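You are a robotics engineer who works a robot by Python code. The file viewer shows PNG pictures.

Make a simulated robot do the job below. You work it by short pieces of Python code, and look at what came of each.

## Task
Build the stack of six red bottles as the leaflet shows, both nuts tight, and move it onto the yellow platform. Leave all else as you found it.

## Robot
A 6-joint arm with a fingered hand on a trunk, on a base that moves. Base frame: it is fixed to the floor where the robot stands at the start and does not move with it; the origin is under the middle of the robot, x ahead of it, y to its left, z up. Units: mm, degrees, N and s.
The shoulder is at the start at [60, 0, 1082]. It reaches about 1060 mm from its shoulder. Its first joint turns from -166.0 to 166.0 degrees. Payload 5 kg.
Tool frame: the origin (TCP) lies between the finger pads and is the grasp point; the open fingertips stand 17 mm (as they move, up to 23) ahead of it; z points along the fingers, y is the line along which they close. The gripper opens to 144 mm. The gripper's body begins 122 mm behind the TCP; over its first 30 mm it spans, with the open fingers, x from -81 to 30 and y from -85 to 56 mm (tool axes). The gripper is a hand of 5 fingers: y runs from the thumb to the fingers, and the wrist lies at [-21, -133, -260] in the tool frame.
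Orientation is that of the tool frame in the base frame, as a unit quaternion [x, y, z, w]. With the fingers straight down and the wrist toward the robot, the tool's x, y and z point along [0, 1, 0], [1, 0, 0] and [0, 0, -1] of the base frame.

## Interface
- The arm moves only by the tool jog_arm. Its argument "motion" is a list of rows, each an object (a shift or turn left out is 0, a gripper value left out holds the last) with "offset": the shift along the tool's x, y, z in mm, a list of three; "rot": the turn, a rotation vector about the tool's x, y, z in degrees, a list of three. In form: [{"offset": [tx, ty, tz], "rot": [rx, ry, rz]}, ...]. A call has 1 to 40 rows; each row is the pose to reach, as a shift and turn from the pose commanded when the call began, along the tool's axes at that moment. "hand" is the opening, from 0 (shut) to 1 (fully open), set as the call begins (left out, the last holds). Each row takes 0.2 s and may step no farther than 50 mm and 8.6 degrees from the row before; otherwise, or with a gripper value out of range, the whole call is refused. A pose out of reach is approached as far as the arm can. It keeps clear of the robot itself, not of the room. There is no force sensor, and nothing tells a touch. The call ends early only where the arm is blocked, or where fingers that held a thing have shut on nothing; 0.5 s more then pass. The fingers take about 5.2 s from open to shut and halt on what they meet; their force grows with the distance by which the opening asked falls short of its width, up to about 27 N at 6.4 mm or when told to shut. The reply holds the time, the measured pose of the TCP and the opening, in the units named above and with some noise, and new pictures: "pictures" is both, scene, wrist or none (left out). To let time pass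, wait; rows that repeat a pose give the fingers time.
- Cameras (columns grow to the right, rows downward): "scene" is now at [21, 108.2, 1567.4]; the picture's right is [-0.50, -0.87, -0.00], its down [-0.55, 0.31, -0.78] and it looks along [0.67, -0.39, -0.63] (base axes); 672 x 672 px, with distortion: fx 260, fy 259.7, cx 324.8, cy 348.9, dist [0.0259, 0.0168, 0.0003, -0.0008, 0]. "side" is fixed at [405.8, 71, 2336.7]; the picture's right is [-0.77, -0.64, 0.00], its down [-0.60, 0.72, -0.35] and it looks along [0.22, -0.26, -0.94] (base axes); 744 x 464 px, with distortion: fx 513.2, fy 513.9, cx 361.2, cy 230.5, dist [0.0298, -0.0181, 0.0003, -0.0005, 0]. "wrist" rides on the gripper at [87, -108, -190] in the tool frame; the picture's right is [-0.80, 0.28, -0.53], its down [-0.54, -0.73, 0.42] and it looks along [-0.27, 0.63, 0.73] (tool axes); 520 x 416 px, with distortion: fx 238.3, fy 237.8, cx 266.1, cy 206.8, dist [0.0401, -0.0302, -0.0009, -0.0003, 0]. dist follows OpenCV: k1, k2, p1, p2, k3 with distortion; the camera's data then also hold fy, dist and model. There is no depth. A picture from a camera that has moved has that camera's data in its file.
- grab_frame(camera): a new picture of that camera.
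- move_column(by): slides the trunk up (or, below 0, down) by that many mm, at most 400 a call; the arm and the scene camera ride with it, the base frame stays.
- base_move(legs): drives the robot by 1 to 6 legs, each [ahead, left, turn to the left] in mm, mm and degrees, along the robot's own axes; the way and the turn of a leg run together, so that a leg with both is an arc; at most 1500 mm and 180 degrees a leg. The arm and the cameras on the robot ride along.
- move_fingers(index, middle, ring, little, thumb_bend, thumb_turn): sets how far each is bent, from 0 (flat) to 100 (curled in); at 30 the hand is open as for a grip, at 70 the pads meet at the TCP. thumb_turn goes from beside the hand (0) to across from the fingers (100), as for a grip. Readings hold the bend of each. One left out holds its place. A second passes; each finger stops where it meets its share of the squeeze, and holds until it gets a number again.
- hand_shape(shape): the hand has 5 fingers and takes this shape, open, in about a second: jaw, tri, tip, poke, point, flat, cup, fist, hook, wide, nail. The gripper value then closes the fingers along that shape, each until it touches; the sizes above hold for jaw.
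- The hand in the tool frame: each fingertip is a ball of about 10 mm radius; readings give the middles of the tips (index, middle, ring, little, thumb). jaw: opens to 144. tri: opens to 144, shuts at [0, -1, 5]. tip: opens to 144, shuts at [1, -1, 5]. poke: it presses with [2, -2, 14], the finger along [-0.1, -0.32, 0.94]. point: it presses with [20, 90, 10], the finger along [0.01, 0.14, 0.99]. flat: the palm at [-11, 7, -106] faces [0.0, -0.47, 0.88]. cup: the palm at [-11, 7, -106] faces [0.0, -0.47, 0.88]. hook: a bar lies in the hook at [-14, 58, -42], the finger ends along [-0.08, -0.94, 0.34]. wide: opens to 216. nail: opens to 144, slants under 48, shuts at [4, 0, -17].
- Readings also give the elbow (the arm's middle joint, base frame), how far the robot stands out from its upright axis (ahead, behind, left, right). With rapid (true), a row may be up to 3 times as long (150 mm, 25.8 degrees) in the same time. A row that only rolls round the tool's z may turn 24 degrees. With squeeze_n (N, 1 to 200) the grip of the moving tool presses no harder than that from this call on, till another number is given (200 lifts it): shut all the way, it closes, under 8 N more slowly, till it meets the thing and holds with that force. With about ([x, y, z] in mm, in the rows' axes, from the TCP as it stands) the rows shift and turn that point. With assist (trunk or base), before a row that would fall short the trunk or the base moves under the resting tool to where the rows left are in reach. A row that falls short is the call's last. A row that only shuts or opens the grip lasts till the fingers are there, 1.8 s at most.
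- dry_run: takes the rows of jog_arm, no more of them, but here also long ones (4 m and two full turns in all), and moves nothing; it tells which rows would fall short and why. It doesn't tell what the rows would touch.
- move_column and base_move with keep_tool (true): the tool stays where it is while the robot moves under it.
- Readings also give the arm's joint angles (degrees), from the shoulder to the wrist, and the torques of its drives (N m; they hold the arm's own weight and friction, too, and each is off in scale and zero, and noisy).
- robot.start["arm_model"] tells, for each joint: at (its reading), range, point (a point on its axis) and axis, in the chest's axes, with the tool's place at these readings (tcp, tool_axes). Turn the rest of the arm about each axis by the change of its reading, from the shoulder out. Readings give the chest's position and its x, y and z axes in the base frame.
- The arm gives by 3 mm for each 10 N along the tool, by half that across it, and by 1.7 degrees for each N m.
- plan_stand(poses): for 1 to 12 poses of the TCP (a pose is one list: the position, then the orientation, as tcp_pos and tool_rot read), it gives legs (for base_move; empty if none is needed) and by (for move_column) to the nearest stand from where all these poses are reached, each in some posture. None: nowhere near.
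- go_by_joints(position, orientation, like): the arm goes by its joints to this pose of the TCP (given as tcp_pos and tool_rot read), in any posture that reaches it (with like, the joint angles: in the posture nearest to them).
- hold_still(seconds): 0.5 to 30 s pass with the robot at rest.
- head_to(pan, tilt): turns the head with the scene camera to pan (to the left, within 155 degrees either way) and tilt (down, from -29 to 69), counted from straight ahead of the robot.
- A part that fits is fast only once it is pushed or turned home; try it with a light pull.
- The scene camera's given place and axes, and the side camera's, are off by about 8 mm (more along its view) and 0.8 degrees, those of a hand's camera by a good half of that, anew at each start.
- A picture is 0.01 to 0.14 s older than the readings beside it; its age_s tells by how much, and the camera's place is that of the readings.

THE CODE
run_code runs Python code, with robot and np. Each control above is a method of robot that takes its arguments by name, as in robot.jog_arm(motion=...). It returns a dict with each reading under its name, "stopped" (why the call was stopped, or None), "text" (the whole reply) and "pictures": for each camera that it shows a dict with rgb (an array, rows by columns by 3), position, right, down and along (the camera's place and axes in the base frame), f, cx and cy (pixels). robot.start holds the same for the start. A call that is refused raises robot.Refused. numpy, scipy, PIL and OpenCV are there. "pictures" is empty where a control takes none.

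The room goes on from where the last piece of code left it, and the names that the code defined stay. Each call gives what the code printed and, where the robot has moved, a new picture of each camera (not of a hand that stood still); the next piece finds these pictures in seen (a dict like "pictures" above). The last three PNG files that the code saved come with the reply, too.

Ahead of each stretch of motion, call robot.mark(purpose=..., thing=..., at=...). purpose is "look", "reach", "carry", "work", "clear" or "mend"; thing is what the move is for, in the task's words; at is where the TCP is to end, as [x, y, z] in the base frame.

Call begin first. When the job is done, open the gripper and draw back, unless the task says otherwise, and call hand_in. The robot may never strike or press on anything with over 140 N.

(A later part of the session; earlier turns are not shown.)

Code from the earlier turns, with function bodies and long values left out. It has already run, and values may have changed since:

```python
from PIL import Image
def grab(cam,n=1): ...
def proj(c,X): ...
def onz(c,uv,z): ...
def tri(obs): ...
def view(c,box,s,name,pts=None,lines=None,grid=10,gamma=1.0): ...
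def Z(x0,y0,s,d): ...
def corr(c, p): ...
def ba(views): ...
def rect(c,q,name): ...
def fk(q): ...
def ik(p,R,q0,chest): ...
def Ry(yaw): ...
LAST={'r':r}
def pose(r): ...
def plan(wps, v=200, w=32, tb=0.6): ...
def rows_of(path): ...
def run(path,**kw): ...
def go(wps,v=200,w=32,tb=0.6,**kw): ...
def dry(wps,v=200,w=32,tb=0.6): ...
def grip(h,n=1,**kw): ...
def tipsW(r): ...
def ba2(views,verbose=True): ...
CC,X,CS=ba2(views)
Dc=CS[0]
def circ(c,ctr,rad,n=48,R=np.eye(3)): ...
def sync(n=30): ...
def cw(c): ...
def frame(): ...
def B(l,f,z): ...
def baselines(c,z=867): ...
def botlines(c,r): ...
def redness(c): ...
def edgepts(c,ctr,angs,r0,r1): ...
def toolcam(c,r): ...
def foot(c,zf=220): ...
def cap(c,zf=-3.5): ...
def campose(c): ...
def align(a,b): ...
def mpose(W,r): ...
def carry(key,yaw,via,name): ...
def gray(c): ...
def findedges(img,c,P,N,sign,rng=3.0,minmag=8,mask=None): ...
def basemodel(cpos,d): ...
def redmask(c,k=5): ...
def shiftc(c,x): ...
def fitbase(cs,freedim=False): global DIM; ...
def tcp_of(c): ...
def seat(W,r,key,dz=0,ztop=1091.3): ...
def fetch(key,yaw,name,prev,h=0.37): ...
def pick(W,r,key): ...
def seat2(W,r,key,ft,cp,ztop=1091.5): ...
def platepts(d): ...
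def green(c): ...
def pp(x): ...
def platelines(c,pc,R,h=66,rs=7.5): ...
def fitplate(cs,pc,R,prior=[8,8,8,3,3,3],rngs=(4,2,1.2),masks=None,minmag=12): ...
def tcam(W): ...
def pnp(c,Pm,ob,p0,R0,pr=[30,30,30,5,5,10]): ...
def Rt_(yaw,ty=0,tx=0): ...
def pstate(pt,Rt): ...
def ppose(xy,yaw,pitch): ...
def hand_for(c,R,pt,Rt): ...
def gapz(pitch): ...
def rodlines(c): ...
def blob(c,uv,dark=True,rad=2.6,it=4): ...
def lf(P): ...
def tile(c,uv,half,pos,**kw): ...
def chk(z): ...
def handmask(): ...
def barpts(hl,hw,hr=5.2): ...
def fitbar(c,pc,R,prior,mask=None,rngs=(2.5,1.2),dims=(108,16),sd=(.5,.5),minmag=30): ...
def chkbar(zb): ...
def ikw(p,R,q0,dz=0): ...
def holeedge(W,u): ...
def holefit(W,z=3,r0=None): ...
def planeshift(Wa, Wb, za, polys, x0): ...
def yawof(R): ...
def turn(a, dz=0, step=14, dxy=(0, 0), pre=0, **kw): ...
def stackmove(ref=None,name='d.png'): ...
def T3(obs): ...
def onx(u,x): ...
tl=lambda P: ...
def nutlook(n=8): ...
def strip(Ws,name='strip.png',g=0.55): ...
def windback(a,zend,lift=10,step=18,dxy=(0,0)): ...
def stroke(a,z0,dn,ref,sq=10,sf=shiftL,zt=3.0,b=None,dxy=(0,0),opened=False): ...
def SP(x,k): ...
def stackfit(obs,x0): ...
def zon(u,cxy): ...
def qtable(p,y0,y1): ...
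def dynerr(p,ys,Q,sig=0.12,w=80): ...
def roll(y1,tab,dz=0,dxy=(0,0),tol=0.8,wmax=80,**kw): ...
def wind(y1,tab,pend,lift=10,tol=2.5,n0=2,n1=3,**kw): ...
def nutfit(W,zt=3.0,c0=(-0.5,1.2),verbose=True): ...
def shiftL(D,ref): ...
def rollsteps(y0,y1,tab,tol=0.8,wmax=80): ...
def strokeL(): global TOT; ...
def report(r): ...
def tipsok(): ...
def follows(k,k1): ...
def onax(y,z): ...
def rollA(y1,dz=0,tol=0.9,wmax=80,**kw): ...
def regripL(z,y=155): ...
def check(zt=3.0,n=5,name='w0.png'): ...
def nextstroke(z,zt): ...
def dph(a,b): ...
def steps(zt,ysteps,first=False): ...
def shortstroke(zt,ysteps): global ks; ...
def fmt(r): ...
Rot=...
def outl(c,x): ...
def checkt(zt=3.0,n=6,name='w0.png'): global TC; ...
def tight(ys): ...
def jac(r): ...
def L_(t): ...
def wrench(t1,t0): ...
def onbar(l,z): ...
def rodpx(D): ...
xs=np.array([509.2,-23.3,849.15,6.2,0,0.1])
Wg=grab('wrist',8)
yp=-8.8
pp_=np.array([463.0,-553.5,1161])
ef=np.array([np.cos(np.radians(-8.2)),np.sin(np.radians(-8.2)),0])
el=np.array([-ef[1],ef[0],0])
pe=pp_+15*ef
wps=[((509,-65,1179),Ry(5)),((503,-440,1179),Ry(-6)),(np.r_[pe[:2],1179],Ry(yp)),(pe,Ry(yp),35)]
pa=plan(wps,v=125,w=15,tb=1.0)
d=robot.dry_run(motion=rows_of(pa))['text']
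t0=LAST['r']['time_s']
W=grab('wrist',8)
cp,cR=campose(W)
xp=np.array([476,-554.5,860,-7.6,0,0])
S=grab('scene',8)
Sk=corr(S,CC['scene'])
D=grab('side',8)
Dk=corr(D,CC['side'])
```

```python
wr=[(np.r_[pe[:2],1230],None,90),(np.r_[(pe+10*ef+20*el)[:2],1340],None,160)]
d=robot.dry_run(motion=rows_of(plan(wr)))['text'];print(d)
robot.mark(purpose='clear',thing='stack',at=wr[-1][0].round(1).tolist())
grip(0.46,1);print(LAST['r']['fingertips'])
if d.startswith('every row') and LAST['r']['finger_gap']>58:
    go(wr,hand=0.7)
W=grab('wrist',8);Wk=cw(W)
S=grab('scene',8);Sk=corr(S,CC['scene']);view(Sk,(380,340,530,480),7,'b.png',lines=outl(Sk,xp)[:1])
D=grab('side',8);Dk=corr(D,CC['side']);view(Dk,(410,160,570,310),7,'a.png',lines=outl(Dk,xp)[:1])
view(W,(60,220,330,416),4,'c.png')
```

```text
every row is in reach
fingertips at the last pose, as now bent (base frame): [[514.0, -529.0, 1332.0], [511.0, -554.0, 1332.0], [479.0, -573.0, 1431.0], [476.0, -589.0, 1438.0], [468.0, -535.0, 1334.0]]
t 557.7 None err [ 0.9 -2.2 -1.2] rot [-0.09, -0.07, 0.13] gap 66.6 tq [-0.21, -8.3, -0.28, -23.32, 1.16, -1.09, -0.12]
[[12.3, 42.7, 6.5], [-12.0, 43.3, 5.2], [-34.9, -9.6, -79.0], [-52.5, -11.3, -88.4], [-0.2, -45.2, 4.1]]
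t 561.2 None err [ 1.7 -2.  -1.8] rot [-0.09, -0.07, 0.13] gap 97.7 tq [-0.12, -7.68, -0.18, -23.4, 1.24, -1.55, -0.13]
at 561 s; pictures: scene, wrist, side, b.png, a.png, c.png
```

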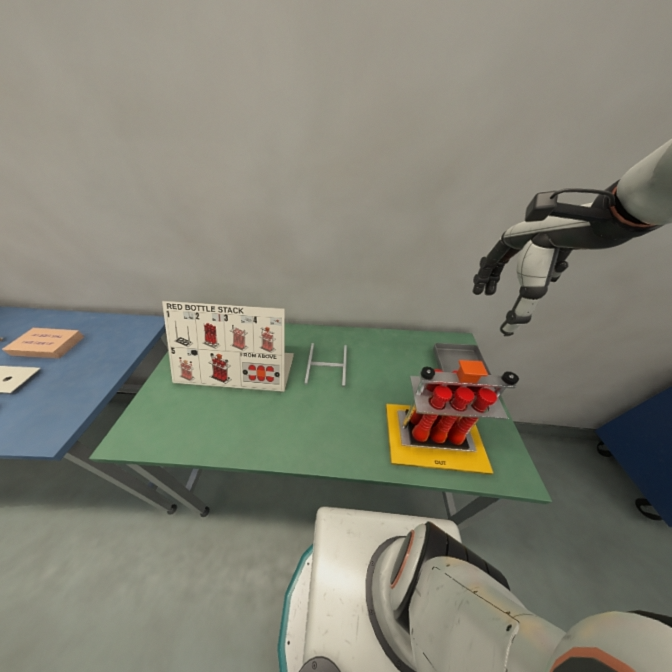

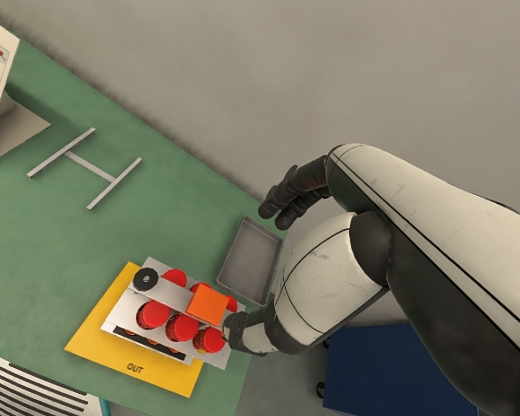

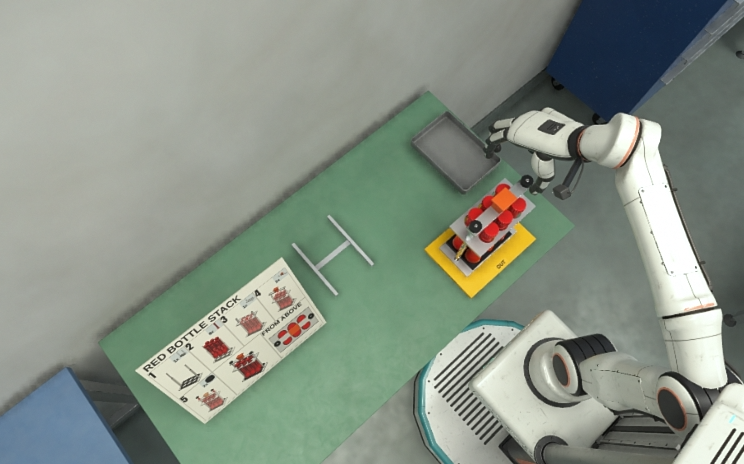

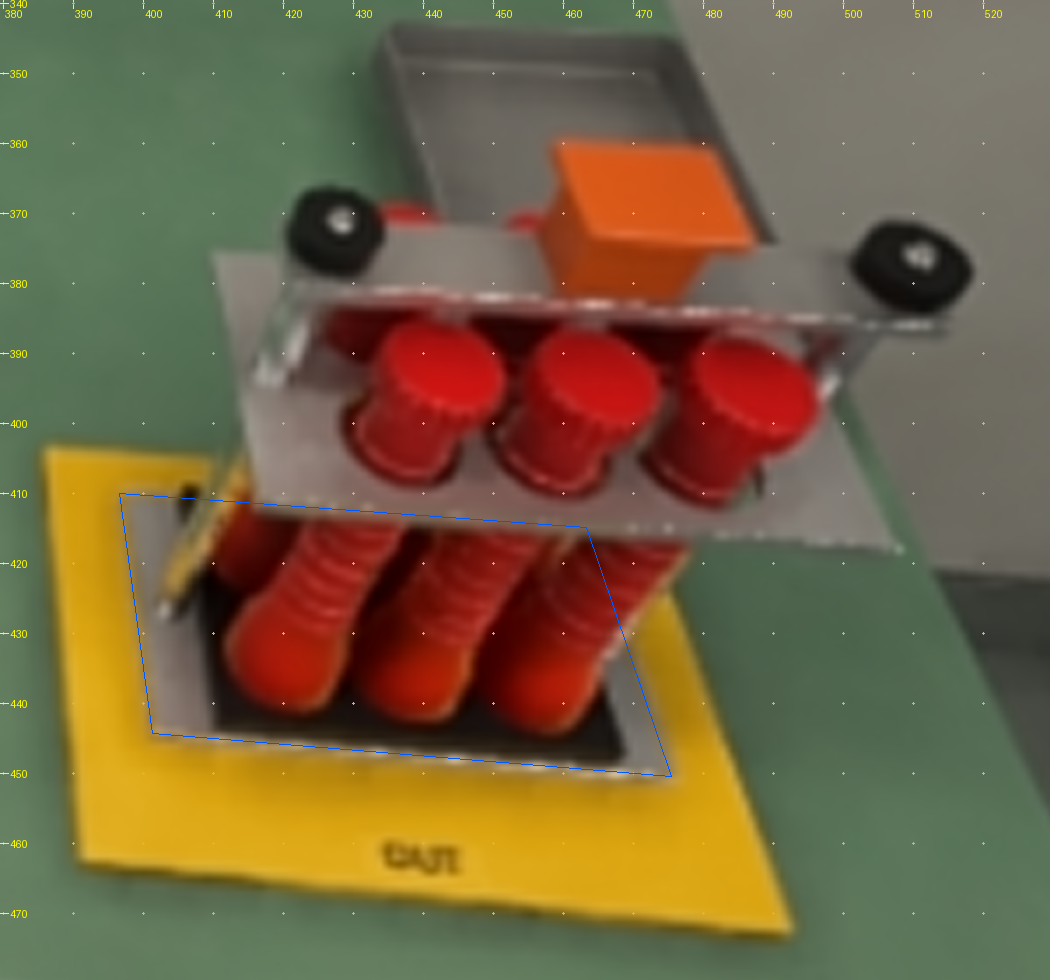

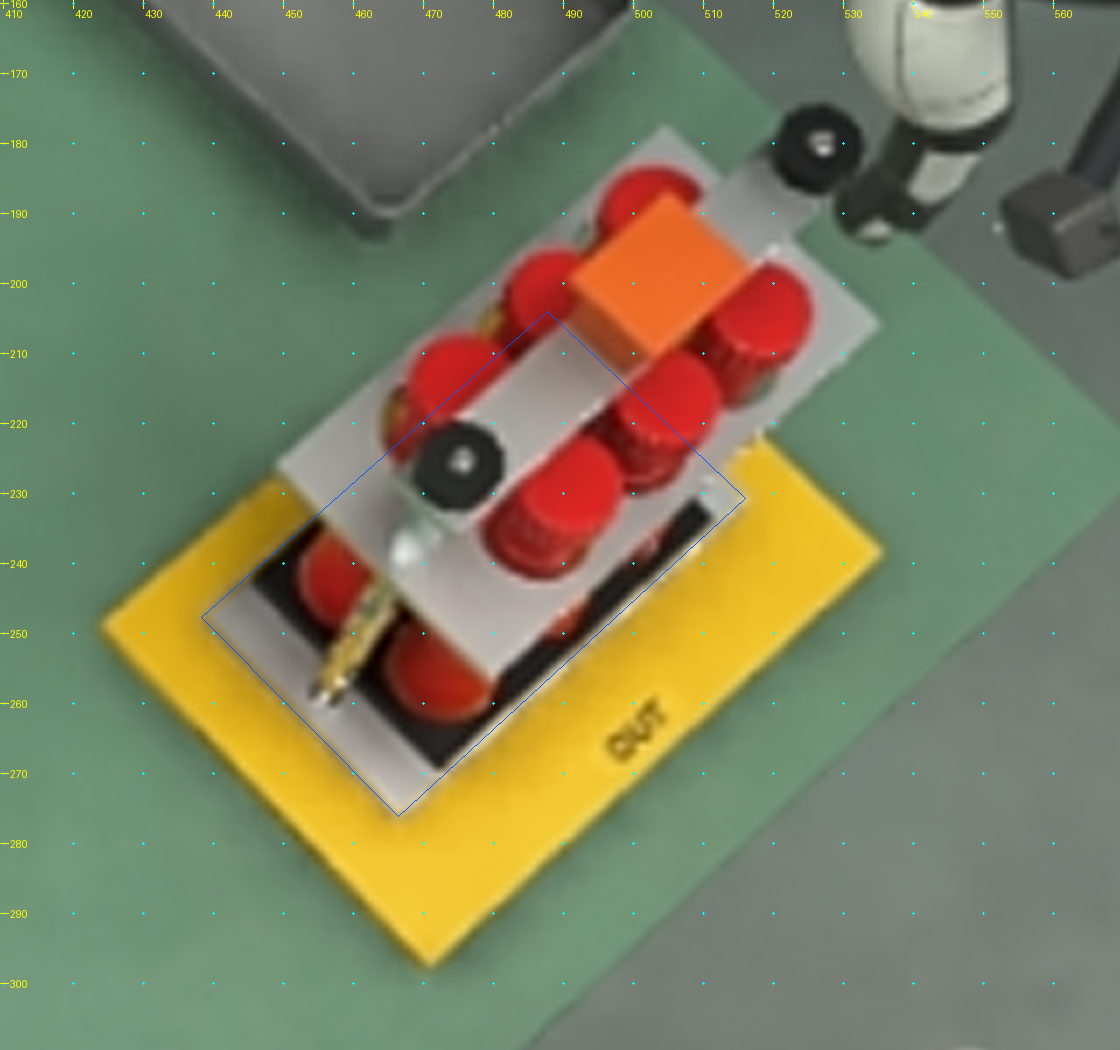

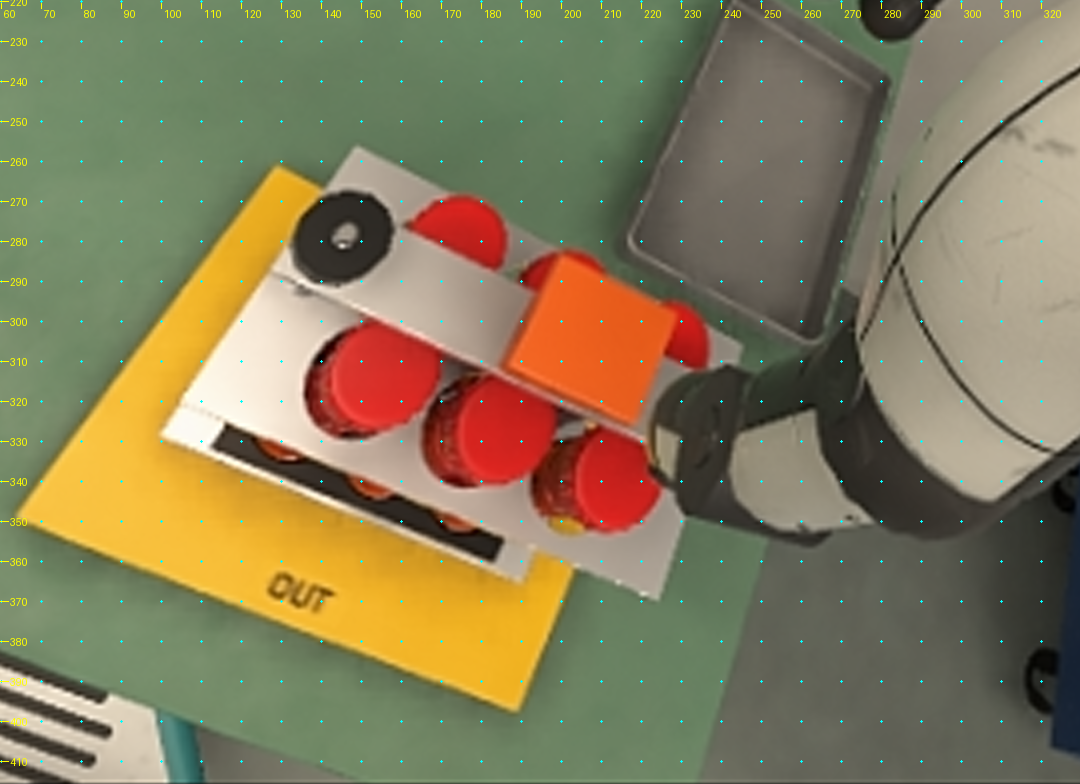

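```python
P0=robot.start.get('pictures',{});print(P0.keys())
D0=np.array((P0['side'] if 'side' in P0 else Dc)['rgb'],float)
im=np.vstack([D0,D['rgb'],np.clip(abs(D0-D['rgb'])*3,0,255)]).astype(np.uint8);Image.fromarray(im).save('a.png')
view(S,(155,295,360,400),6,'b.png',grid=0)
```

```text
dict_keys(['scene', 'wrist', 'side'])
at 561 s; pictures: a.png, b.png
```

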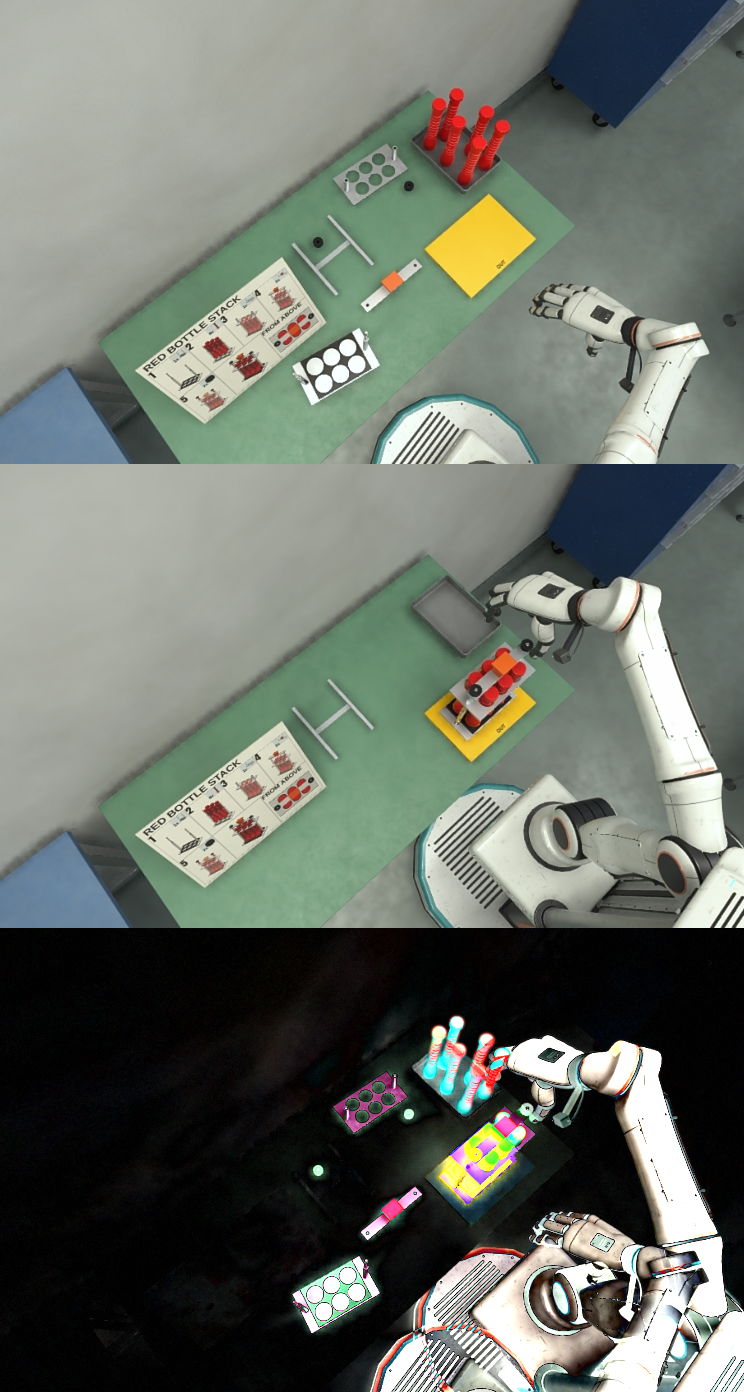

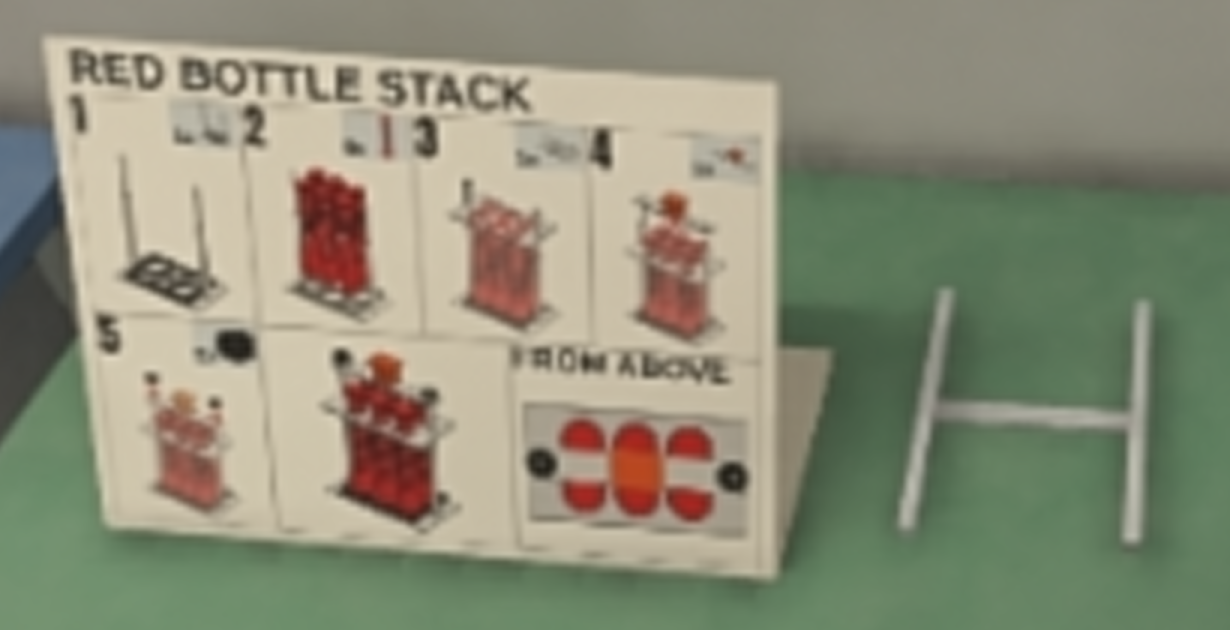

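Request:
hand_in()

```text
Handed in.
```

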